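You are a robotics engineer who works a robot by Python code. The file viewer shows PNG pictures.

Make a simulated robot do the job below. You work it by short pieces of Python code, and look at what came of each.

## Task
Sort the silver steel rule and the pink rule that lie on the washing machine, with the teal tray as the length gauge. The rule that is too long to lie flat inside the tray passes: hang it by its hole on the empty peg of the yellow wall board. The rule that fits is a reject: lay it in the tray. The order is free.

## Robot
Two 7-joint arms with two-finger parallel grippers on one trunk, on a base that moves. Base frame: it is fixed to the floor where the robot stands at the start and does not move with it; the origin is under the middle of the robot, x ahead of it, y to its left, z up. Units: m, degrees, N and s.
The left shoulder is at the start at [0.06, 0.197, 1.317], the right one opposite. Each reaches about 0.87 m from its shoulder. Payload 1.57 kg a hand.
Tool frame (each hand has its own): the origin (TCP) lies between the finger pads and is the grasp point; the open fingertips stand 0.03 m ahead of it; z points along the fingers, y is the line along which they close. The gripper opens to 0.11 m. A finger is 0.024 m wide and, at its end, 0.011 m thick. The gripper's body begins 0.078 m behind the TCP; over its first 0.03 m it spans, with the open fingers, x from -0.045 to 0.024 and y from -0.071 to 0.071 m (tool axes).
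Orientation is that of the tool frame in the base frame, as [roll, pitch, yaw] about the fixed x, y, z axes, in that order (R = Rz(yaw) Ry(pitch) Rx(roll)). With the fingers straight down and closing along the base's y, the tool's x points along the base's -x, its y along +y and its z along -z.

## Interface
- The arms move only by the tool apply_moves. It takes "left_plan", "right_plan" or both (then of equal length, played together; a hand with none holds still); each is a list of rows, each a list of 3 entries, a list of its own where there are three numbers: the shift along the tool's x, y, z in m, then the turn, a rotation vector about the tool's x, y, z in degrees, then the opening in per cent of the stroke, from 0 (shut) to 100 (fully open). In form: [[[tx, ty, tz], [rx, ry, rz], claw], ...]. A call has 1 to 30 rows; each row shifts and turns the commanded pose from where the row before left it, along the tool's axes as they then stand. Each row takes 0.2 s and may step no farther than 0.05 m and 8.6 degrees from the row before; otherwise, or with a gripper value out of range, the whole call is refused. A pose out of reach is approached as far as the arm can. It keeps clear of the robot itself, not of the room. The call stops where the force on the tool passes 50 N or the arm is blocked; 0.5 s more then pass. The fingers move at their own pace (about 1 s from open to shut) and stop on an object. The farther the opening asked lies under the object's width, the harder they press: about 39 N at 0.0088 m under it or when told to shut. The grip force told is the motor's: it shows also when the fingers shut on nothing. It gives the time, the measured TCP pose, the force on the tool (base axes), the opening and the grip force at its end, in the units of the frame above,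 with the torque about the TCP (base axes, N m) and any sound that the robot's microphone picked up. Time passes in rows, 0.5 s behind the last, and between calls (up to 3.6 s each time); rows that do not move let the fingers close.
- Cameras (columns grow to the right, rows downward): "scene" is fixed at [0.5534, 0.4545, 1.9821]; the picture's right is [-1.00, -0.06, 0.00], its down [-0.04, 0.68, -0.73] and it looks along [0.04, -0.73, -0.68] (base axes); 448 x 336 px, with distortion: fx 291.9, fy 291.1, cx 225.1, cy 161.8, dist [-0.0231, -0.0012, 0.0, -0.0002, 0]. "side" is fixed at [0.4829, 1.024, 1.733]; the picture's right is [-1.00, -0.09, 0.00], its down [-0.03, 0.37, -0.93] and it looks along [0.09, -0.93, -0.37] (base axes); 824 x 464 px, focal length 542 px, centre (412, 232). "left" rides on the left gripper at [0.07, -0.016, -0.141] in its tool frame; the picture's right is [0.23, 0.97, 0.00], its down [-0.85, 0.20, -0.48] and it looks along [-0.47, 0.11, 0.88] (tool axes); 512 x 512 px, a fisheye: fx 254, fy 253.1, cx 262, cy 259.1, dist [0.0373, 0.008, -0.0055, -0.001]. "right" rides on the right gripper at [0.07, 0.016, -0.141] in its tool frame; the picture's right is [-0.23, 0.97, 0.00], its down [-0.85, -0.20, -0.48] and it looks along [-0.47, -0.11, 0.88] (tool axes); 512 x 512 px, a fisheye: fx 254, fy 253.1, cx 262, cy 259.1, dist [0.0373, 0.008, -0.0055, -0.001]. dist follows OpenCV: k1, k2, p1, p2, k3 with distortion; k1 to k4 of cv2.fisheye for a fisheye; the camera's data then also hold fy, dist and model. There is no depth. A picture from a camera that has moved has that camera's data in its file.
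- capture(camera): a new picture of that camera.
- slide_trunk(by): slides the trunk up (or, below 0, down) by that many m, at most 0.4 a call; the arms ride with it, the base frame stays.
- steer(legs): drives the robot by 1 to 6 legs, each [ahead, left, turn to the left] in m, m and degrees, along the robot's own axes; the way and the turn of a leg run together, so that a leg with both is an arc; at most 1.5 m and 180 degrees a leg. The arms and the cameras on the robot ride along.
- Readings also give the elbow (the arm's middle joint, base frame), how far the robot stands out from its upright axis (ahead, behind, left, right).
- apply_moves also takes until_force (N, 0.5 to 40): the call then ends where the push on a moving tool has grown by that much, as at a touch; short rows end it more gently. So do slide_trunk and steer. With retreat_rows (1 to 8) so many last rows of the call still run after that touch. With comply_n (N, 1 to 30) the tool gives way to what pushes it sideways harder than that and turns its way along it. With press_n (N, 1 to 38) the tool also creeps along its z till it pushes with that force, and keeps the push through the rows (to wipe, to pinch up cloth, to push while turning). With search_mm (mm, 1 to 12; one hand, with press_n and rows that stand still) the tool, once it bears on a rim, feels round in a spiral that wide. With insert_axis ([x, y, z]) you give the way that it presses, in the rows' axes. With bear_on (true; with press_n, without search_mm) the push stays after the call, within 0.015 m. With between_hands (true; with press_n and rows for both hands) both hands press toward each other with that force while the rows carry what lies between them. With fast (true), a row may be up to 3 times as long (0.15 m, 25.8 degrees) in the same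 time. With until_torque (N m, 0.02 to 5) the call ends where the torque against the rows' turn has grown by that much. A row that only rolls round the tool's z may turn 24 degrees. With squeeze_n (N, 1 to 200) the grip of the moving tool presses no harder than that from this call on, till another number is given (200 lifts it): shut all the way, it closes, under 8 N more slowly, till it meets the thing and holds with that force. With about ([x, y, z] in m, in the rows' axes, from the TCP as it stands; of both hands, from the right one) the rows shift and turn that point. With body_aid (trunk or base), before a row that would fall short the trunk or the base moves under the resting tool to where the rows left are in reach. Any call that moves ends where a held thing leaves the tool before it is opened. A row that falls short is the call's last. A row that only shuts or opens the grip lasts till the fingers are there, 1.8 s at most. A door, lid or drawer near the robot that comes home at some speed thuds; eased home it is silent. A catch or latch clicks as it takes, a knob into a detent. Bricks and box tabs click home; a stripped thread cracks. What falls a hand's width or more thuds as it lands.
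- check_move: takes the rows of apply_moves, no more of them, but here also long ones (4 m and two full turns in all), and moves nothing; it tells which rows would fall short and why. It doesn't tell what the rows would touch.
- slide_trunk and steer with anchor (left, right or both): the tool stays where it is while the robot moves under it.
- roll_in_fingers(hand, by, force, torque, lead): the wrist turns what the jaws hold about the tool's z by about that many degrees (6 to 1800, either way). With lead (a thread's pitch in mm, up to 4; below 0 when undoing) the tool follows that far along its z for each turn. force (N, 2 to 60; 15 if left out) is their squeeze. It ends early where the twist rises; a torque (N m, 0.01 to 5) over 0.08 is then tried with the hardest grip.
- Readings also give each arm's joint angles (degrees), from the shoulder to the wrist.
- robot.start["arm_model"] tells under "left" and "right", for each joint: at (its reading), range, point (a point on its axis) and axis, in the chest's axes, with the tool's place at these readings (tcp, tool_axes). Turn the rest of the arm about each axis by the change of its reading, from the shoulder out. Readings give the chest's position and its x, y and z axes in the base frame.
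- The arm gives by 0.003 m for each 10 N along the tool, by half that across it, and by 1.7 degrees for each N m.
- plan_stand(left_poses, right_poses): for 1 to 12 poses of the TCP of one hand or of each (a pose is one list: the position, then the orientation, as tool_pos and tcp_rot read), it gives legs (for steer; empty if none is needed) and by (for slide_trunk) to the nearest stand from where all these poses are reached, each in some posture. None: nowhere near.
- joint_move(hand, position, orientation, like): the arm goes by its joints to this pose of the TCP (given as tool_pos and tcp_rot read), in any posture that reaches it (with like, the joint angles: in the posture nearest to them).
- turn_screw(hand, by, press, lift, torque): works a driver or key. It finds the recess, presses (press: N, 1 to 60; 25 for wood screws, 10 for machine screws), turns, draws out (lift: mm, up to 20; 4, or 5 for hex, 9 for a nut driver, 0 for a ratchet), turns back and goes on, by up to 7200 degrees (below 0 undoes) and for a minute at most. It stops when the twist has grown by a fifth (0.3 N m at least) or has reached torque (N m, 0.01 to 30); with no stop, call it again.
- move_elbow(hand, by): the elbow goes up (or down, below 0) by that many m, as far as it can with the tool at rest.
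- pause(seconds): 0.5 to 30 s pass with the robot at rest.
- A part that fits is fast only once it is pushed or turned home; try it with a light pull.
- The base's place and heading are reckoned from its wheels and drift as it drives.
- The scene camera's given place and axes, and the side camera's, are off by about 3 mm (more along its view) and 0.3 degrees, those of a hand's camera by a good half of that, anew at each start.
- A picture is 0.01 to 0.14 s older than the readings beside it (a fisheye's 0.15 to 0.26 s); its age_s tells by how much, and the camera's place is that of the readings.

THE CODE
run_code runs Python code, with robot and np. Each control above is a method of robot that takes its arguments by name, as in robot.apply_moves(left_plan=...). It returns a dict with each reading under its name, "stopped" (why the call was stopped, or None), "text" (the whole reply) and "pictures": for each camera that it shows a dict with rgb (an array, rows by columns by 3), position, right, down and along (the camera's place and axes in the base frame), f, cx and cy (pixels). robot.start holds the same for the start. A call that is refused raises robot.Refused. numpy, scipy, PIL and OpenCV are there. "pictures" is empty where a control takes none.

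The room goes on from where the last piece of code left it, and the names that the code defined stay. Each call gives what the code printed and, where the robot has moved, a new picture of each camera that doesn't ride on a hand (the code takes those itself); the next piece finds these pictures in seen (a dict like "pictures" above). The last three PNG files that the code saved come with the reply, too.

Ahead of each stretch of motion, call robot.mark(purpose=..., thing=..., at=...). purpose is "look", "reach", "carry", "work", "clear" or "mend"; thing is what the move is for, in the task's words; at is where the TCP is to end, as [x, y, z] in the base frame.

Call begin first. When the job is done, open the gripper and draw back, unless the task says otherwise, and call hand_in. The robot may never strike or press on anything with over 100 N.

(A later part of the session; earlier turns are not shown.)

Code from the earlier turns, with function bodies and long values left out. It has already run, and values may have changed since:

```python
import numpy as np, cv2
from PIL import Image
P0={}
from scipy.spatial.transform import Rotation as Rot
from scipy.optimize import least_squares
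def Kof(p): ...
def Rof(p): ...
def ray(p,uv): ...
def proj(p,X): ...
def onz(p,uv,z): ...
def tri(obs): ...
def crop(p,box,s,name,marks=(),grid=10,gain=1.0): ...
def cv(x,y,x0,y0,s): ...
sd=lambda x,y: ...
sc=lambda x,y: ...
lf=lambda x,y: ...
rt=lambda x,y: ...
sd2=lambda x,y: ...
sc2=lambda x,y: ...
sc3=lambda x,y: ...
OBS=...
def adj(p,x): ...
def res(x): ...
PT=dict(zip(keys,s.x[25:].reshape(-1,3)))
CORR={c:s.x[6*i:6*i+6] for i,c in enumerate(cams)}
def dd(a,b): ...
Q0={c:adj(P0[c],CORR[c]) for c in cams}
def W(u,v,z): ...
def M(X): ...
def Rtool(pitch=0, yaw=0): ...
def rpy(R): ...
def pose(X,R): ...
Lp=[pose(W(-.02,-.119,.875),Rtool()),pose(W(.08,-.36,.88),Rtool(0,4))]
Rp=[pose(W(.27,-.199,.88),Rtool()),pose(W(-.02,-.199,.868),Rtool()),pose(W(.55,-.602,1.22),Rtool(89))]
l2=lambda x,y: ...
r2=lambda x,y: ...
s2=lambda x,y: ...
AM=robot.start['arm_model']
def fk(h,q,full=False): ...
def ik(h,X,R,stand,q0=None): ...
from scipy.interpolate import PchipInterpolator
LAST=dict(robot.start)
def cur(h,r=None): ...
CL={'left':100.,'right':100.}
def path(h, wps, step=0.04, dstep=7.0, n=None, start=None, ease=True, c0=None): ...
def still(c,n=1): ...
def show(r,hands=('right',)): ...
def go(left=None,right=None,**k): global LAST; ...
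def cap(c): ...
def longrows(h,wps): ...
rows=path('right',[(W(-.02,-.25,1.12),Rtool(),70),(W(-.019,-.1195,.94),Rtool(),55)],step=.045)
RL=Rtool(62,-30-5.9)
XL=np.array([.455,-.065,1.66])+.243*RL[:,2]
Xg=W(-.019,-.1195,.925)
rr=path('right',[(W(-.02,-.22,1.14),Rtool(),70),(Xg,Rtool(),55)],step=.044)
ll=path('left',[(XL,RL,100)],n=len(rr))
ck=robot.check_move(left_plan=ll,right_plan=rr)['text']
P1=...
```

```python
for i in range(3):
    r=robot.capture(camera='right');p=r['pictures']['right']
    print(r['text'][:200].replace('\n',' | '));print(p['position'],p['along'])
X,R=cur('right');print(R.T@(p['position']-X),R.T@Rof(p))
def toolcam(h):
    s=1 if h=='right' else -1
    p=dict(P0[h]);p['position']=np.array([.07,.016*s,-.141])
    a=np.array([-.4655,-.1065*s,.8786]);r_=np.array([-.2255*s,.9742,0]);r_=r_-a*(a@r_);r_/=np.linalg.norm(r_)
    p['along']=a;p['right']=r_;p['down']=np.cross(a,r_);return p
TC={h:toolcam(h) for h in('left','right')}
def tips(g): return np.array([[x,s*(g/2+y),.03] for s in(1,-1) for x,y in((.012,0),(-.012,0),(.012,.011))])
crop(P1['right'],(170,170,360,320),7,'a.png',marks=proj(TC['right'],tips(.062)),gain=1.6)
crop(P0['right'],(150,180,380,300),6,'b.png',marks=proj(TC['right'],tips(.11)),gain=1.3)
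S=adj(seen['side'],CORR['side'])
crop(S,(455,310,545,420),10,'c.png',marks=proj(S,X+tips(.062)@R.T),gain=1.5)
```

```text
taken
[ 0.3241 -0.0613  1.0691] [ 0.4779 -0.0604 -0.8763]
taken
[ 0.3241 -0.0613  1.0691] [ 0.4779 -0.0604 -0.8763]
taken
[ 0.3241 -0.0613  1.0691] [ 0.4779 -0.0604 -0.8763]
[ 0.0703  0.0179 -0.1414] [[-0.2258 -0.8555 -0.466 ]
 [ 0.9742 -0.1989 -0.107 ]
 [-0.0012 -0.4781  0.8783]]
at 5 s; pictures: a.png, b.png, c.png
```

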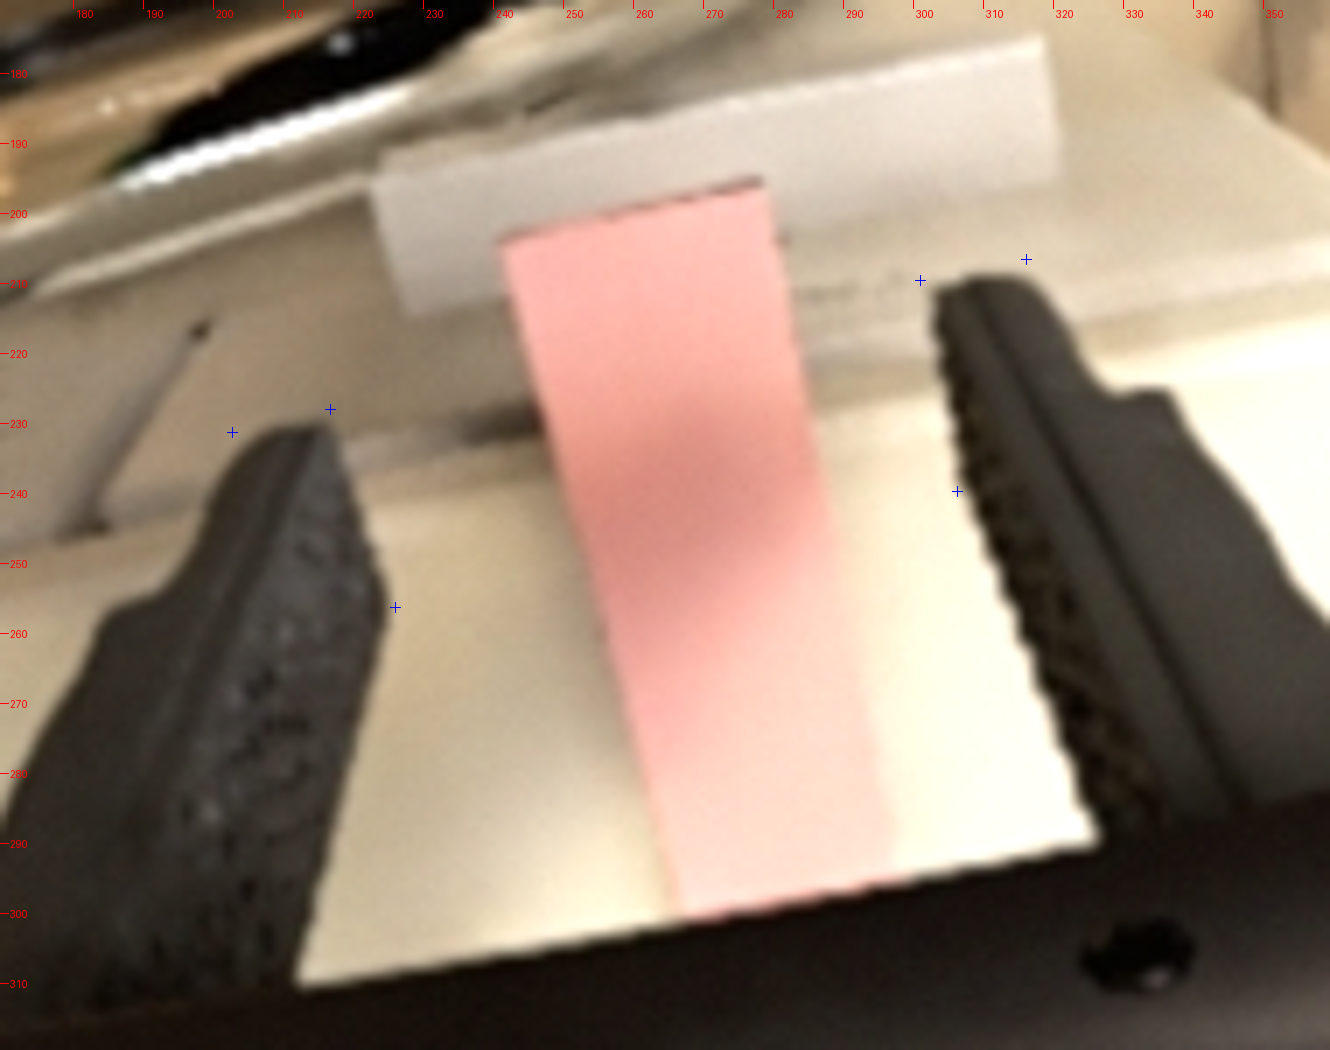

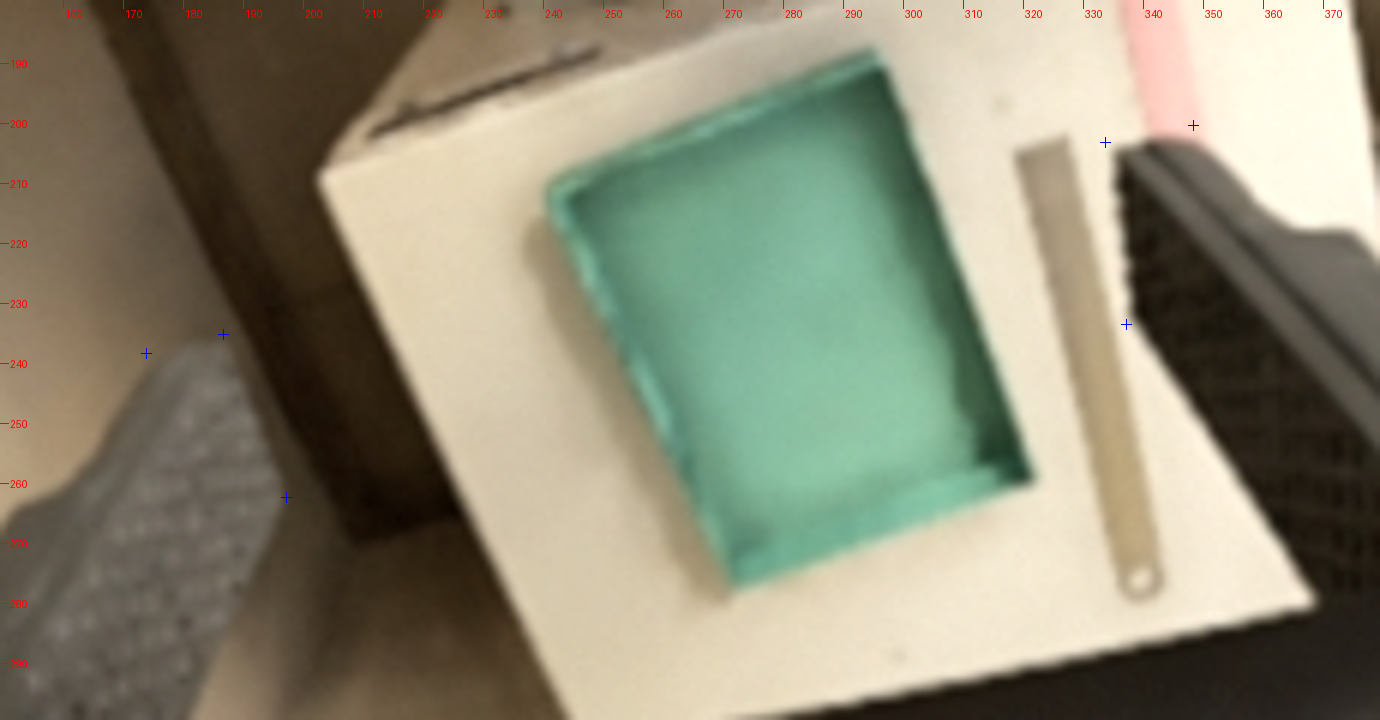

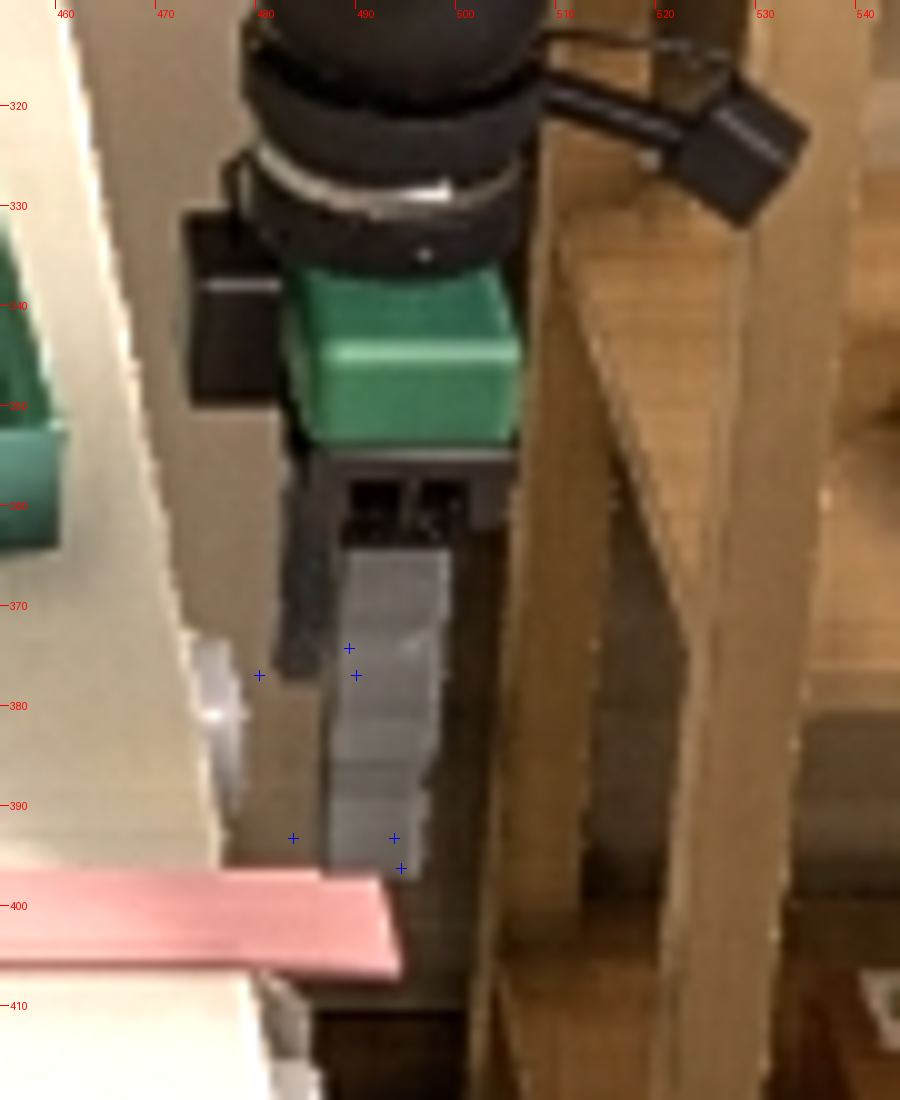

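```python
def handcam(h,X,R,rgb=None):
    p=dict(TC[h]);p['position']=X+R@p['position']
    for k in('right','down','along'): p[k]=R@p[k]
    if h=='right': p['cx']+=.6;p['cy']+=.8
    if rgb is not None: p['rgb']=rgb
    return p
H=handcam('right',X,R,P1['right']['rgb'])
c1=lambda x,y:cv(x,y,170,170,7)
for z in(.848,.852,.856):
    print(z)
    for n,uv in [('p_r',c1(499,247)),('p_l',c1(766,186)),('r2',c1(682,917)),('l2',c1(905,873)),('edge_r',c1(400,492)),('edge_l',c1(870,393))]:
        print('  ',n,M(onz(H,uv,z)))
print('tcp',M(X))
# side camera shifted so that it agrees with the fingertips
S2=dict(S);S2['cx']+=1.7;S2['cy']+=1.0
print(M(tri([(H,c1(499,247)),(S2,cv(380,873,455,310,10))])[0]),M(tri([(H,c1(766,186)),(S2,cv(402,972,455,310,10))])[0]))
print(M(tri([(H,(386.5,212)),(S2,OBS['m_fl'][0][1])])[0]))
SC=adj(seen['scene'],CORR['scene'])
crop(SC,(245,235,310,305),14,'c.png',marks=proj(SC,X+tips(.062)@R.T),gain=1.5)
crop(P1['left'],(175,170,310,250),10,'a.png',marks=proj(P1['left'],[PT[k] for k in('peg_b','peg_t','peg4_b','peg4_t','peg2_t','tri_t','tri_r')]))
crop(H,(300,180,410,290),8,'b.png')
```

```text
0.848
   p_r [-0.0315 -0.1366  0.848 ]
   p_l [-0.0318 -0.1016  0.848 ]
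   r2 [ 0.0789 -0.1369  0.848 ]
   l2 [ 0.0784 -0.1014  0.848 ]
   edge_r [-0.001  -0.1588  0.848 ]
   edge_l [-0.001  -0.0937  0.848 ]
0.852
   p_r [-0.0325 -0.136   0.852 ]
   p_l [-0.0328 -0.1016  0.852 ]
   r2 [ 0.0758 -0.1363  0.852 ]
   l2 [ 0.0753 -0.1014  0.852 ]
   edge_r [-0.0026 -0.1578  0.852 ]
   edge_l [-0.0026 -0.0939  0.852 ]
0.856
   p_r [-0.0336 -0.1354  0.856 ]
   p_l [-0.0339 -0.1016  0.856 ]
   r2 [ 0.0727 -0.1357  0.856 ]
   l2 [ 0.0723 -0.1015  0.856 ]
   edge_r [-0.0042 -0.1568  0.856 ]
   edge_l [-0.0042 -0.094   0.856 ]
tcp [-0.0193 -0.1191  0.928 ]
[-0.0329 -0.1358  0.853 ] [-0.0327 -0.1015  0.8511]
[ 0.0037 -0.0009  0.847 ]
at 5 s; pictures: c.png, a.png, b.png
```

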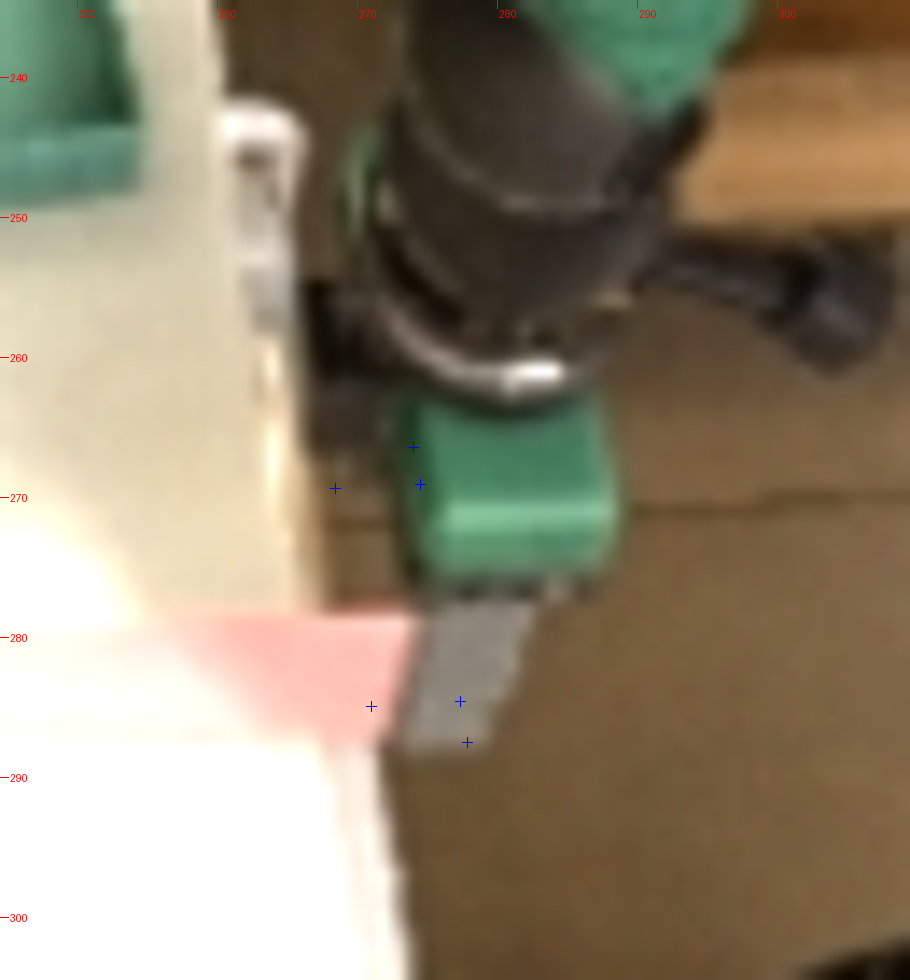

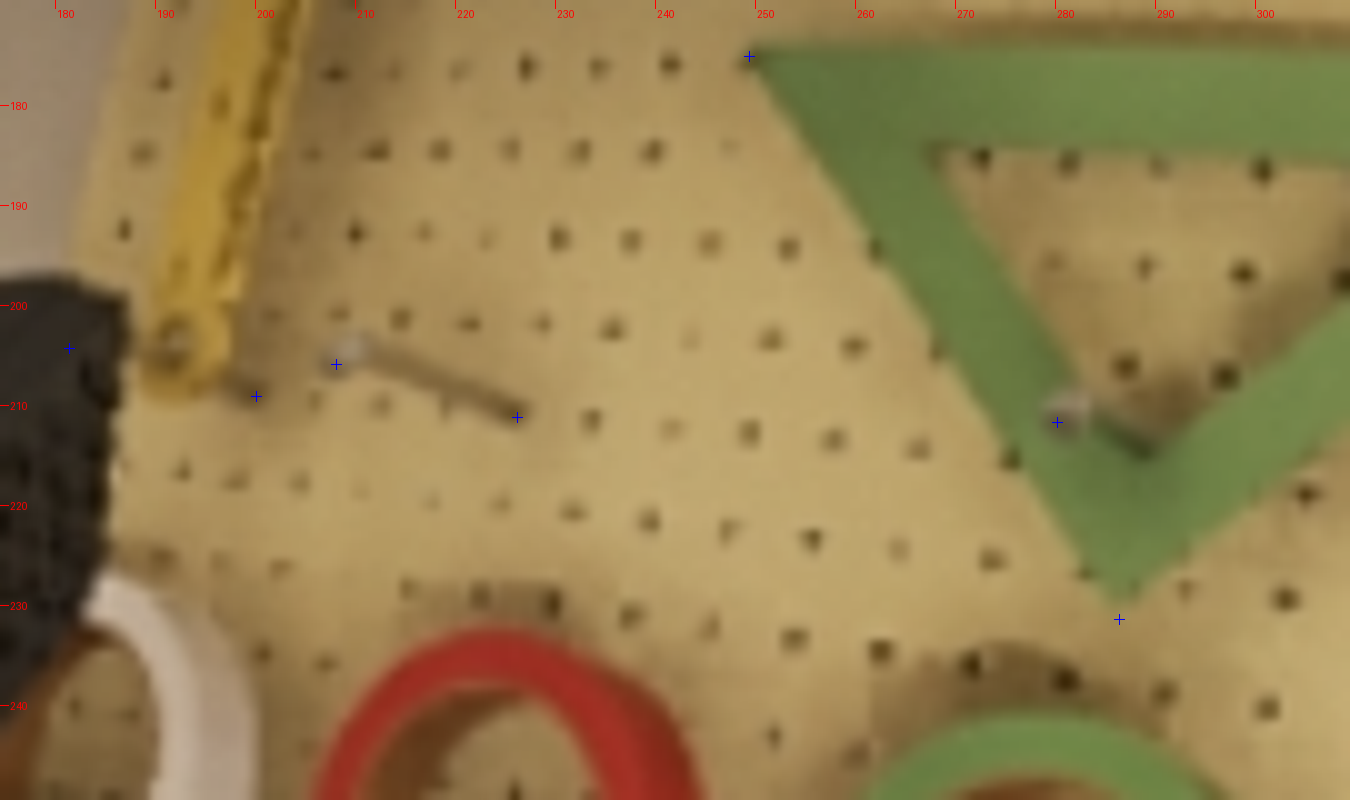

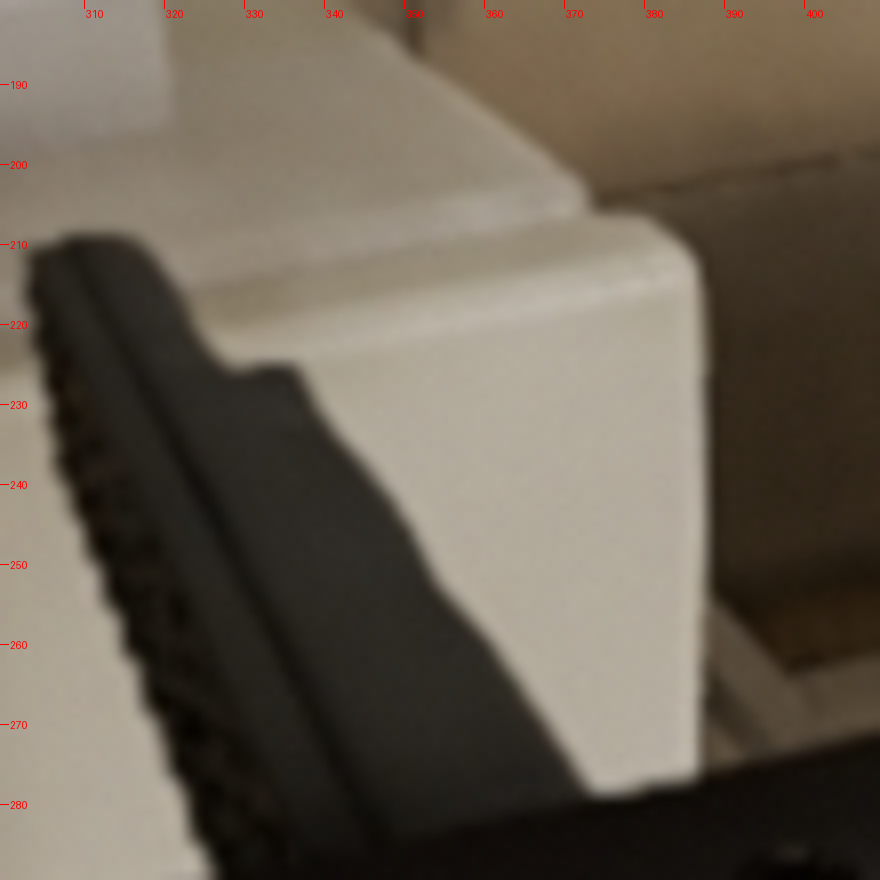

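```python
Xg=W(-.019,-.119,.874)
robot.mark(purpose='reach',thing='pink rule',at=list(map(float,Xg)))
r=go(right=path('right',[(Xg,Rtool(),43)],step=.02),until_force=8)
X,R=cur('right');print(M(X))
p=cap('right');H2=handcam('right',X,R,p['rgb'])
crop(H2,(170,150,360,320),6,'a.png',marks=proj(H2,[W(-.0325,-.136,.852),W(-.0328,-.1016,.852),W(-.002,-.165,.85),W(-.002,-.07,.85)]),gain=1.4)
S=adj(cap('side'),CORR['side'])
crop(S,(455,350,525,440),10,'c.png',gain=1.2)
```

```text
t 7.5 stopped None
   right_tool_pos: [0.3982, -0.0732, 0.8753]
   right_tcp_rot: [-179.9, -0.2, -174.0]
   right_contact_force: [-0.5, 0.9, -0.3]
   right_moment: [-0.01, -0.01, 0.01]
   right_finger_gap: 0.0486
   right_gripper_force: 0.2
   right_joint angles: [-18.5, 63.7, 2.0, 110.9, -18.9, 5.9, 32.2]
   right_elbow: [0.3415, -0.1056, 1.426]
   right joints allow a turn about the tool's z of: [150.0, -250.0]
   robot x, y, heading: [0.005, 0.0018, -0.2]
   chest position: [0.0035, -0.0004, 1.3166]
[-0.0177 -0.1203  0.8753]
at 8 s; pictures: scene, side, a.png, c.png
```

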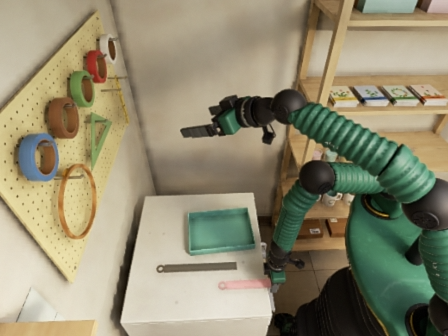

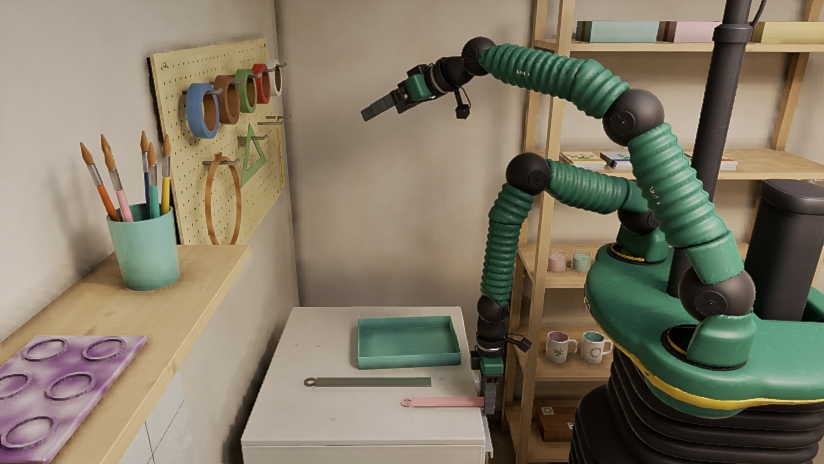

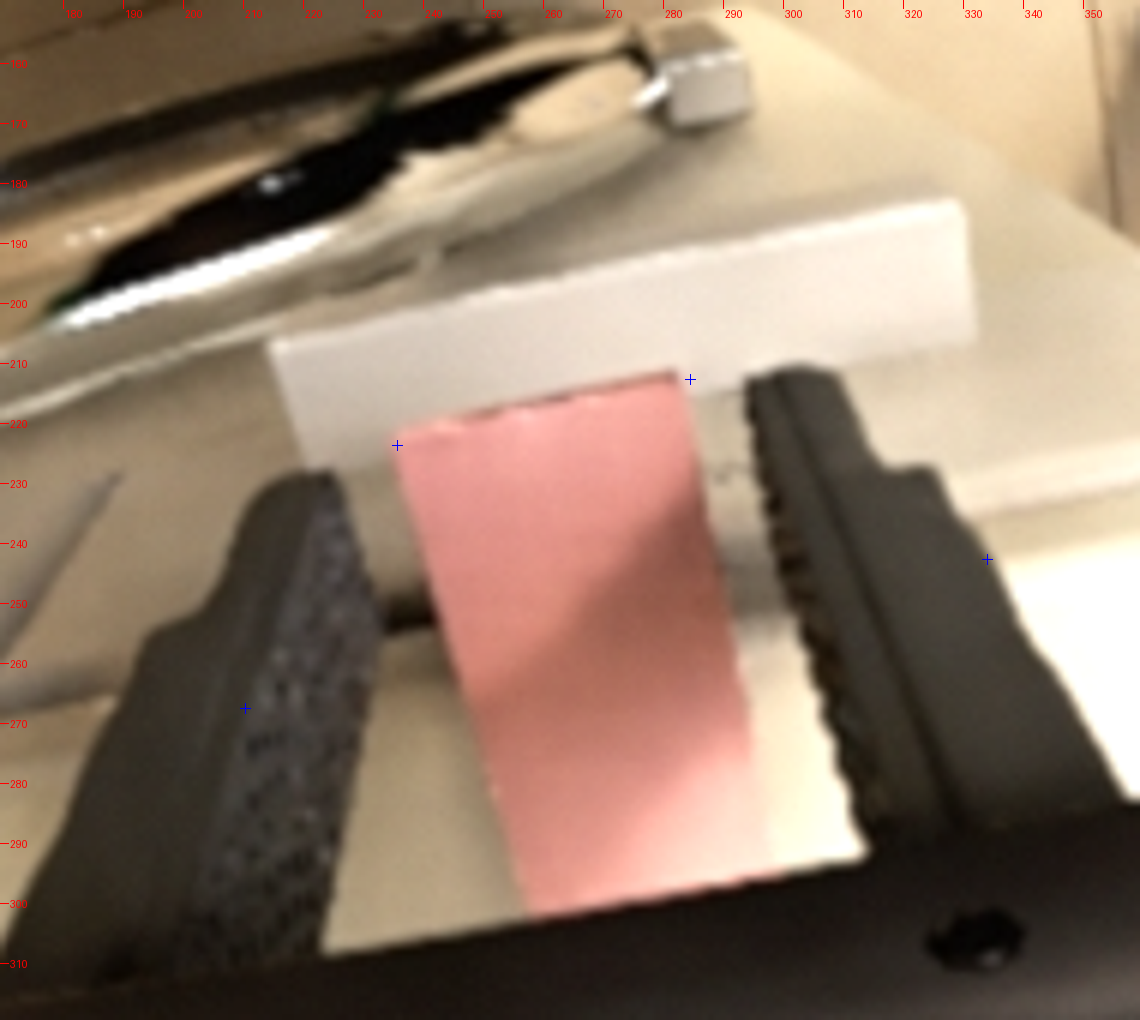

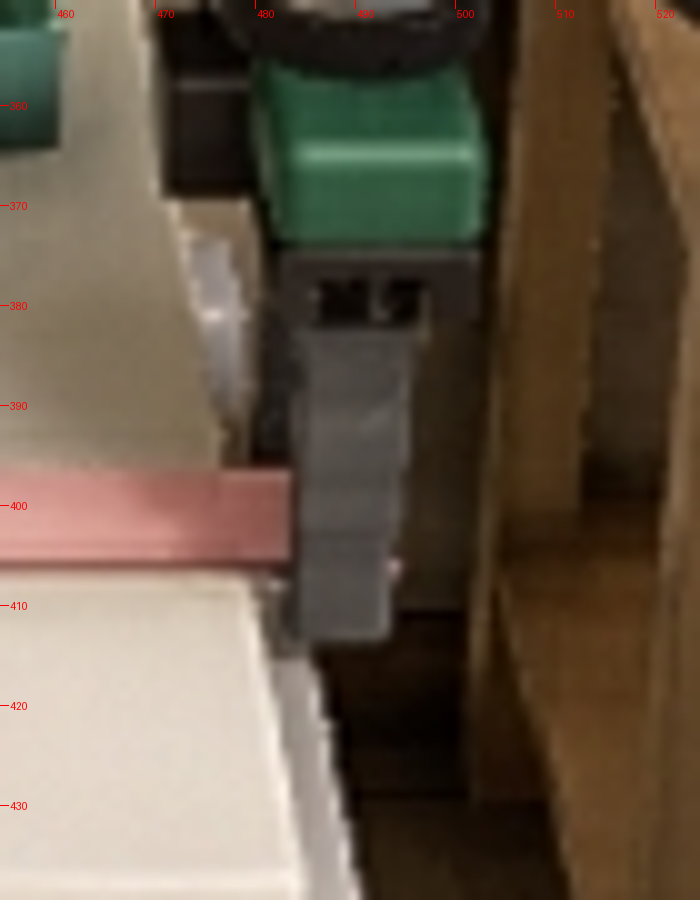

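```python
r=go(right=still(0),squeeze_n=30)
X,R=cur('right');print(M(X));Xpk=X.copy()
p=cap('right');H3=handcam('right',X,R,p['rgb'])
crop(H3,(170,150,360,320),6,'a.png',gain=1.4)
def edge(img,p0,p1,ch,n=12,hw=4):
    # sub-pixel edge points near the line p0-p1 of the scalar image ch(img)
    from scipy.ndimage import map_coordinates,gaussian_filter
    g=gaussian_filter(ch(img.astype(float)),.6);p0=np.array(p0,float);p1=np.array(p1,float);t=(p1-p0)/np.linalg.norm(p1-p0);nn=np.array([-t[1],t[0]]);out=[]
    s=np.arange(-hw,hw+.01,.1)
    for a in np.linspace(0,1,n):
        c=p0+a*(p1-p0);pr=np.mean([map_coordinates(g,[(c+k*t)[1]+s*nn[1],(c+k*t)[0]+s*nn[0]],order=3) for k in(-1,0,1)],0)
        d=np.abs(np.gradient(pr));i=d.argmax();w=np.clip(d-.6*d[i],0,None)*(np.abs(s-s[i])<1.6)
        out.append(c+nn*(w@s/w.sum()))
    return np.array(out)
pk=lambda a:(a[...,0]-a[...,1])/(a[...,0]+a[...,1]+20)
c2=lambda x,y:cv(x,y,170,150,6)
E=[(H,edge(H['rgb'],c1(510,290),c1(670,870),pk),edge(H['rgb'],c1(778,240),c1(895,830),pk)),(H2,edge(H2['rgb'],c2(402,480),c2(515,880),pk),edge(H2['rgb'],c2(686,420),c2(768,840),pk))]
for z in(.845,.85,.855,.86):
    print(z,[ (round(np.mean([M(onz(h,u,z))[1] for u in b])-np.mean([M(onz(h,u,z))[1] for u in a]),5)) for h,a,b in E])
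```

```text
t 8.8 stopped None
   right_tool_pos: [0.3977, -0.0731, 0.8749]
   right_tcp_rot: [180.0, 0.0, -174.0]
   right_contact_force: [0.2, 0.3, -0.5]
   right_mean force: [-0.04, 0.11, 0.0]
   right_moment: [-0.02, 0.01, -0.02]
   right_finger_gap: 0.033
   right_gripper_force: 26.6
   right_joint angles: [-18.7, 63.7, 1.9, 111.1, -18.8, 5.3, 32.3]
   right_elbow: [0.3361, -0.1013, 1.422]
   right joints allow a turn about the tool's z of: [150.0, -250.0]
   robot x, y, heading: [0.005, 0.0018, -0.2]
   chest position: [0.0035, -0.0003, 1.3166]
[-0.0181 -0.1202  0.8749]
0.845 [np.float64(0.03606), np.float64(0.03621)]
0.85 [np.float64(0.03526), np.float64(0.03516)]
0.855 [np.float64(0.03445), np.float64(0.0341)]
0.86 [np.float64(0.03364), np.float64(0.03305)]
at 9 s; pictures: scene, side, a.png
```

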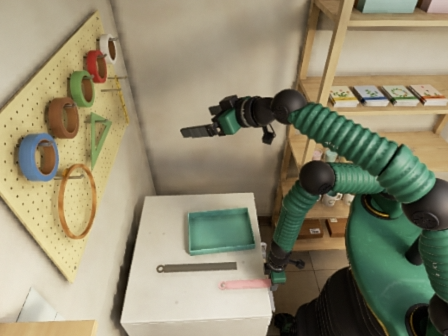

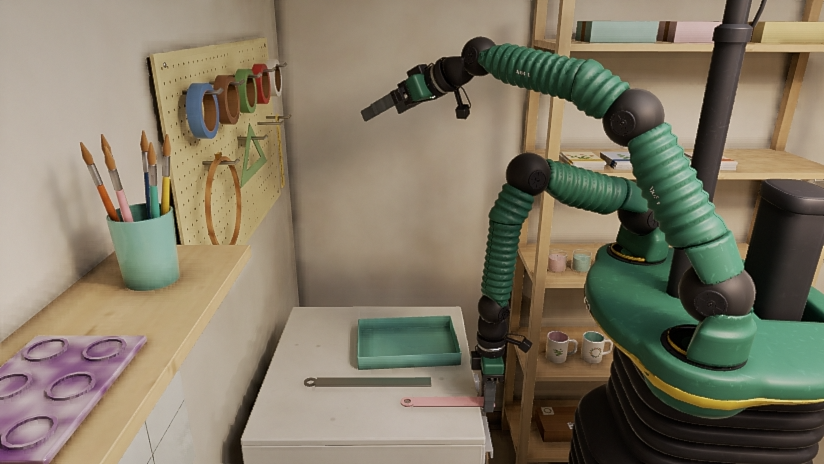

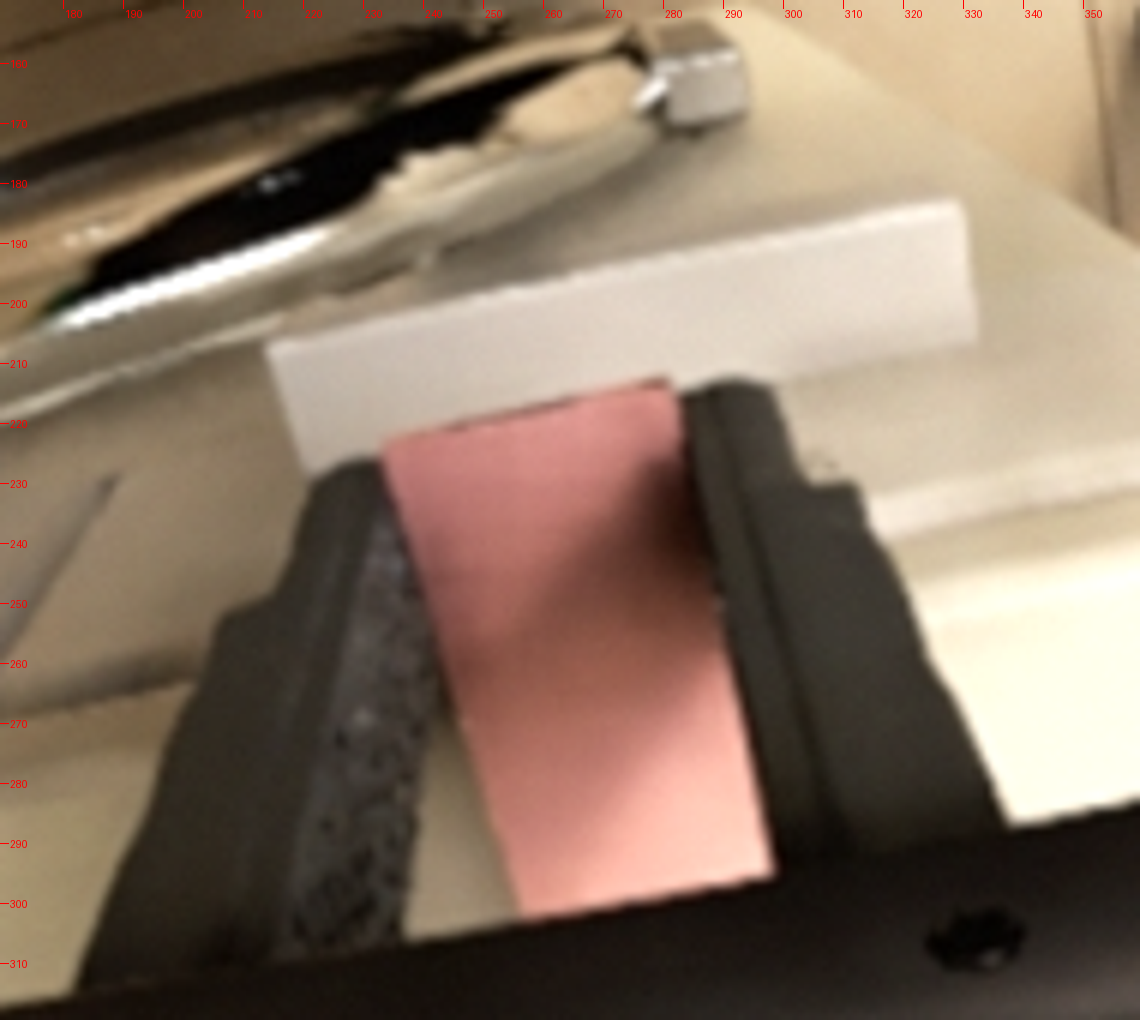

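```python
Xt=W(.078,-.3697,.882)
robot.mark(purpose='carry',thing='pink rule',at=list(map(float,Xt)))
r=go(right=path('right',[(W(-.018,-.1205,.905),Rtool(),0),(W(-.005,-.15,.95),Rtool(0,.5),0)],step=.025))
X,R=cur('right');print(M(X))
S=adj(cap('side'),CORR['side']);S['cx']+=1.7;S['cy']+=1
PKT=np.array([[.0145,0,.024],[-.199,0,.024]])
crop(S,(340,300,525,420),7,'c.png',marks=proj(S,X+PKT@R.T))
p=cap('right');H4=handcam('right',X,R,p['rgb'])
crop(H4,(0,150,360,400),4,'a.png',gain=1.3)
```

```text
t 10.5 stopped None
   right_tool_pos: [0.4131, -0.1023, 0.9491]
   right_tcp_rot: [180.0, -0.1, -174.0]
   right_contact_force: [0.4, 0.3, -0.3]
   right_moment: [-0.02, 0.05, 0.0]
   right_finger_gap: 0.033
   right_gripper_force: 27.3
   right_joint angles: [-8.5, 50.5, 7.5, 117.3, -25.5, 13.6, 32.2]
   right_elbow: [0.3183, -0.1538, 1.4879]
   right joints allow a turn about the tool's z of: [150.0, -240.0]
   robot x, y, heading: [0.005, 0.0018, -0.2]
   chest position: [0.0033, -0.0002, 1.3162]
[-0.0058 -0.1508  0.9491]
at 10 s; pictures: scene, side, c.png, a.png
```

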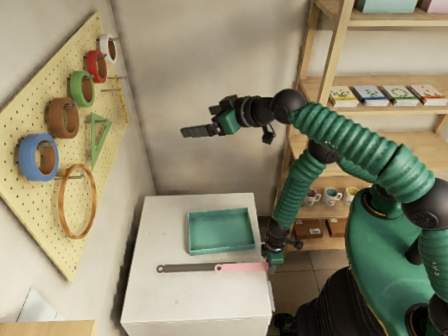

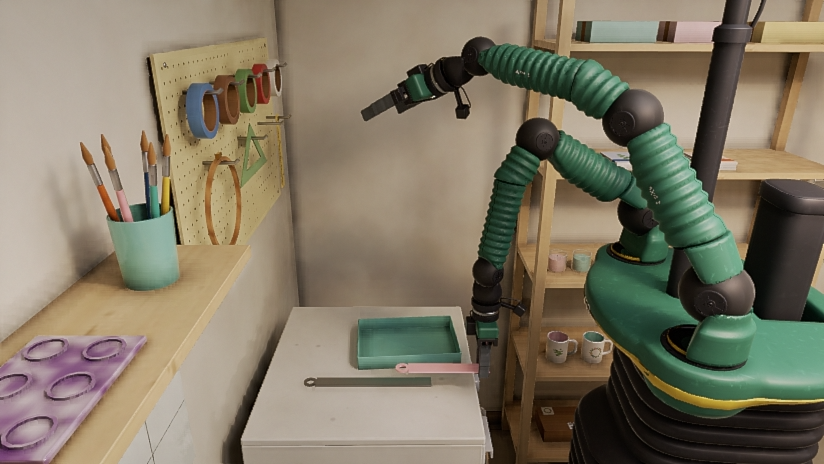

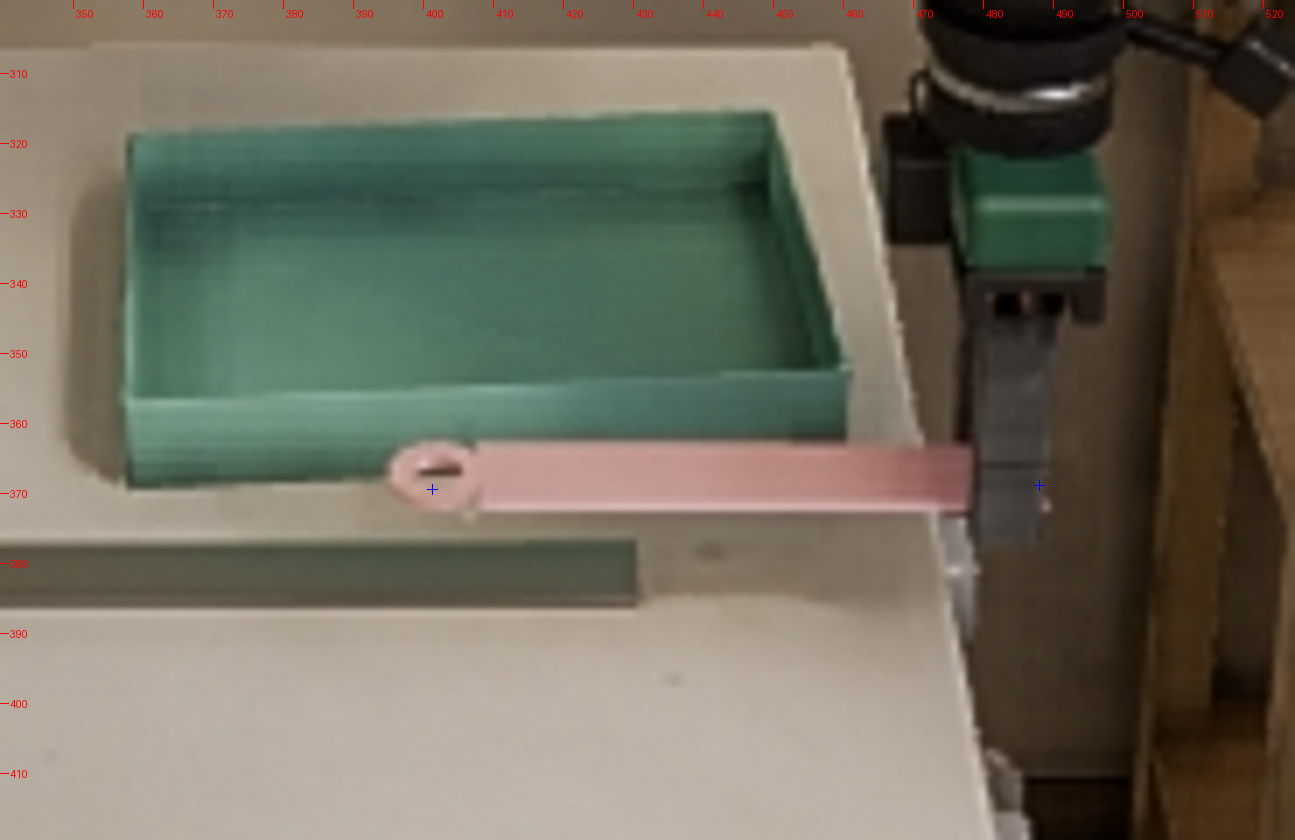

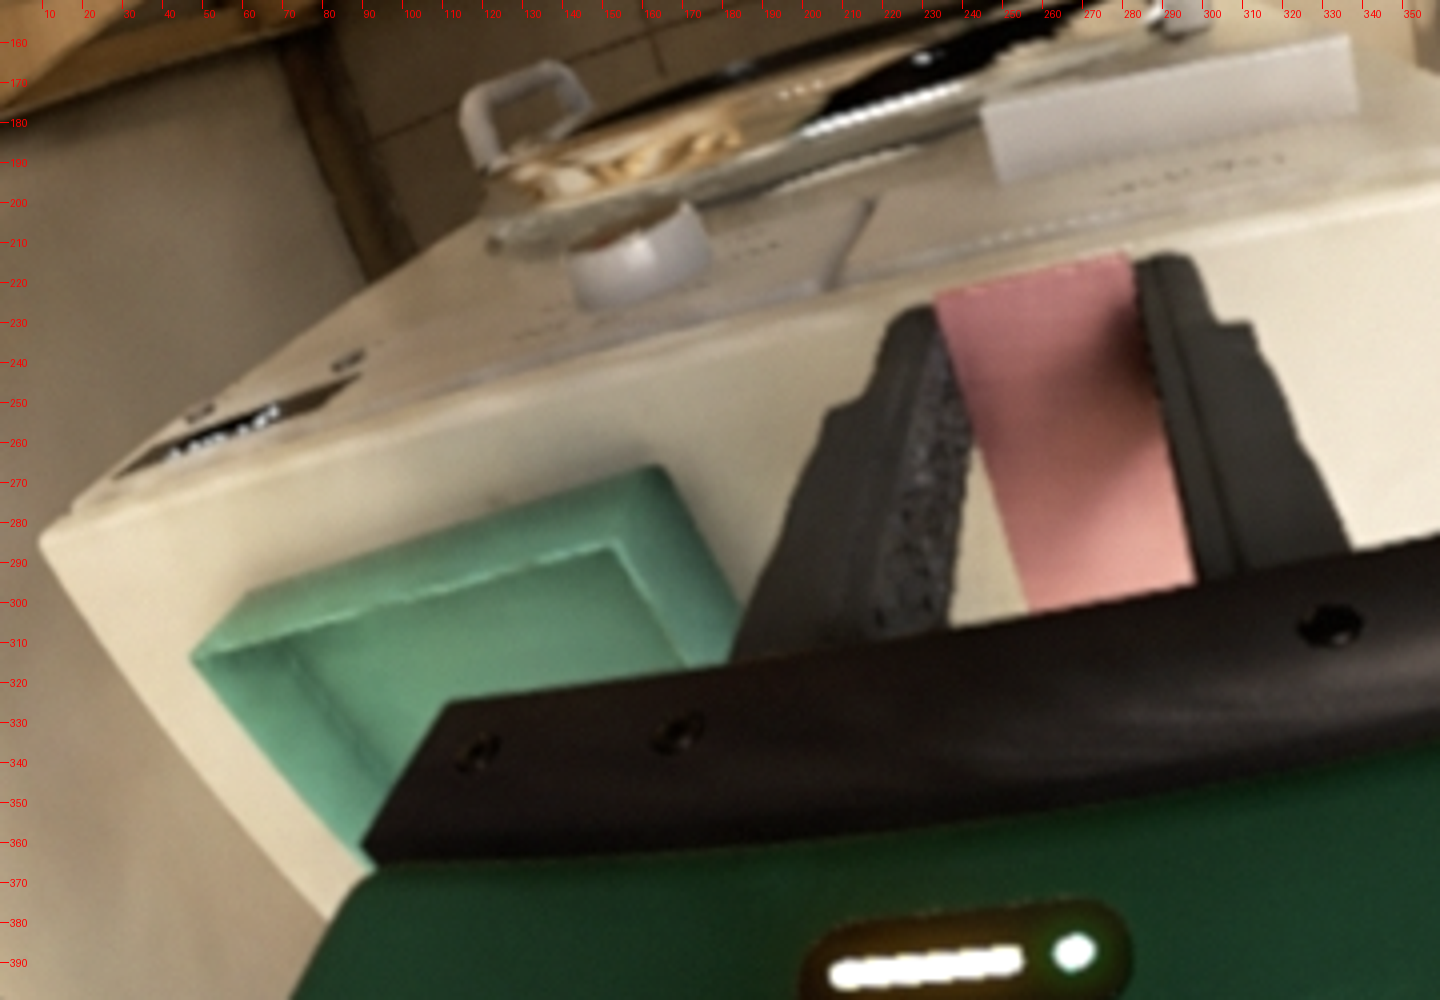

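```python
a=M(onz(H4,cv(617,543,0,150,4),.888));b=M(onz(H4,cv(191,657,0,150,4),.888));print(a,b)
if abs(a[0]-.034)<.008 and abs(b[0]-.047)<.008:
    r=go(right=path('right',[(W(.05,-.29,.952),Rtool(0,2.8),0),(W(.076,-.365,.935),Rtool(-.5,3.8),0),(W(.078,-.3697,.895),Rtool(-.8,3.8),0)],step=.03))
    X,R=cur('right');print(M(X))
    S=adj(cap('side'),CORR['side']);crop(S,(340,280,525,400),7,'c.png')
    crop(cap('scene'),(170,185,290,275),9,'b.png')
    p=cap('right');H5=handcam('right',X,R,p['rgb'])
    crop(H5,(100,100,460,350),4,'a.png',gain=1.3)
```

```text
[ 0.0351 -0.2739  0.888 ] [ 0.0474 -0.4688  0.888 ]
t 14.0 stopped None
   right_tool_pos: [0.5203, -0.309, 0.8945]
   right_tcp_rot: [179.8, -0.7, -170.1]
   right_contact_force: [1.1, -0.4, -0.3]
   right_moment: [0.0, 0.01, -0.02]
   right_finger_gap: 0.033
   right_gripper_force: 26.8
   right_joint angles: [24.2, 69.4, 15.0, 85.1, -29.4, 30.0, -2.5]
   right_elbow: [0.3383, -0.314, 1.3936]
   right joints allow a turn about the tool's z of: [230.0, -190.0]
   robot x, y, heading: [0.005, 0.0018, -0.2]
   chest position: [0.0027, -0.0018, 1.3158]
[ 0.0796 -0.3674  0.8945]
at 14 s; pictures: scene, side, c.png, b.png, a.png
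```

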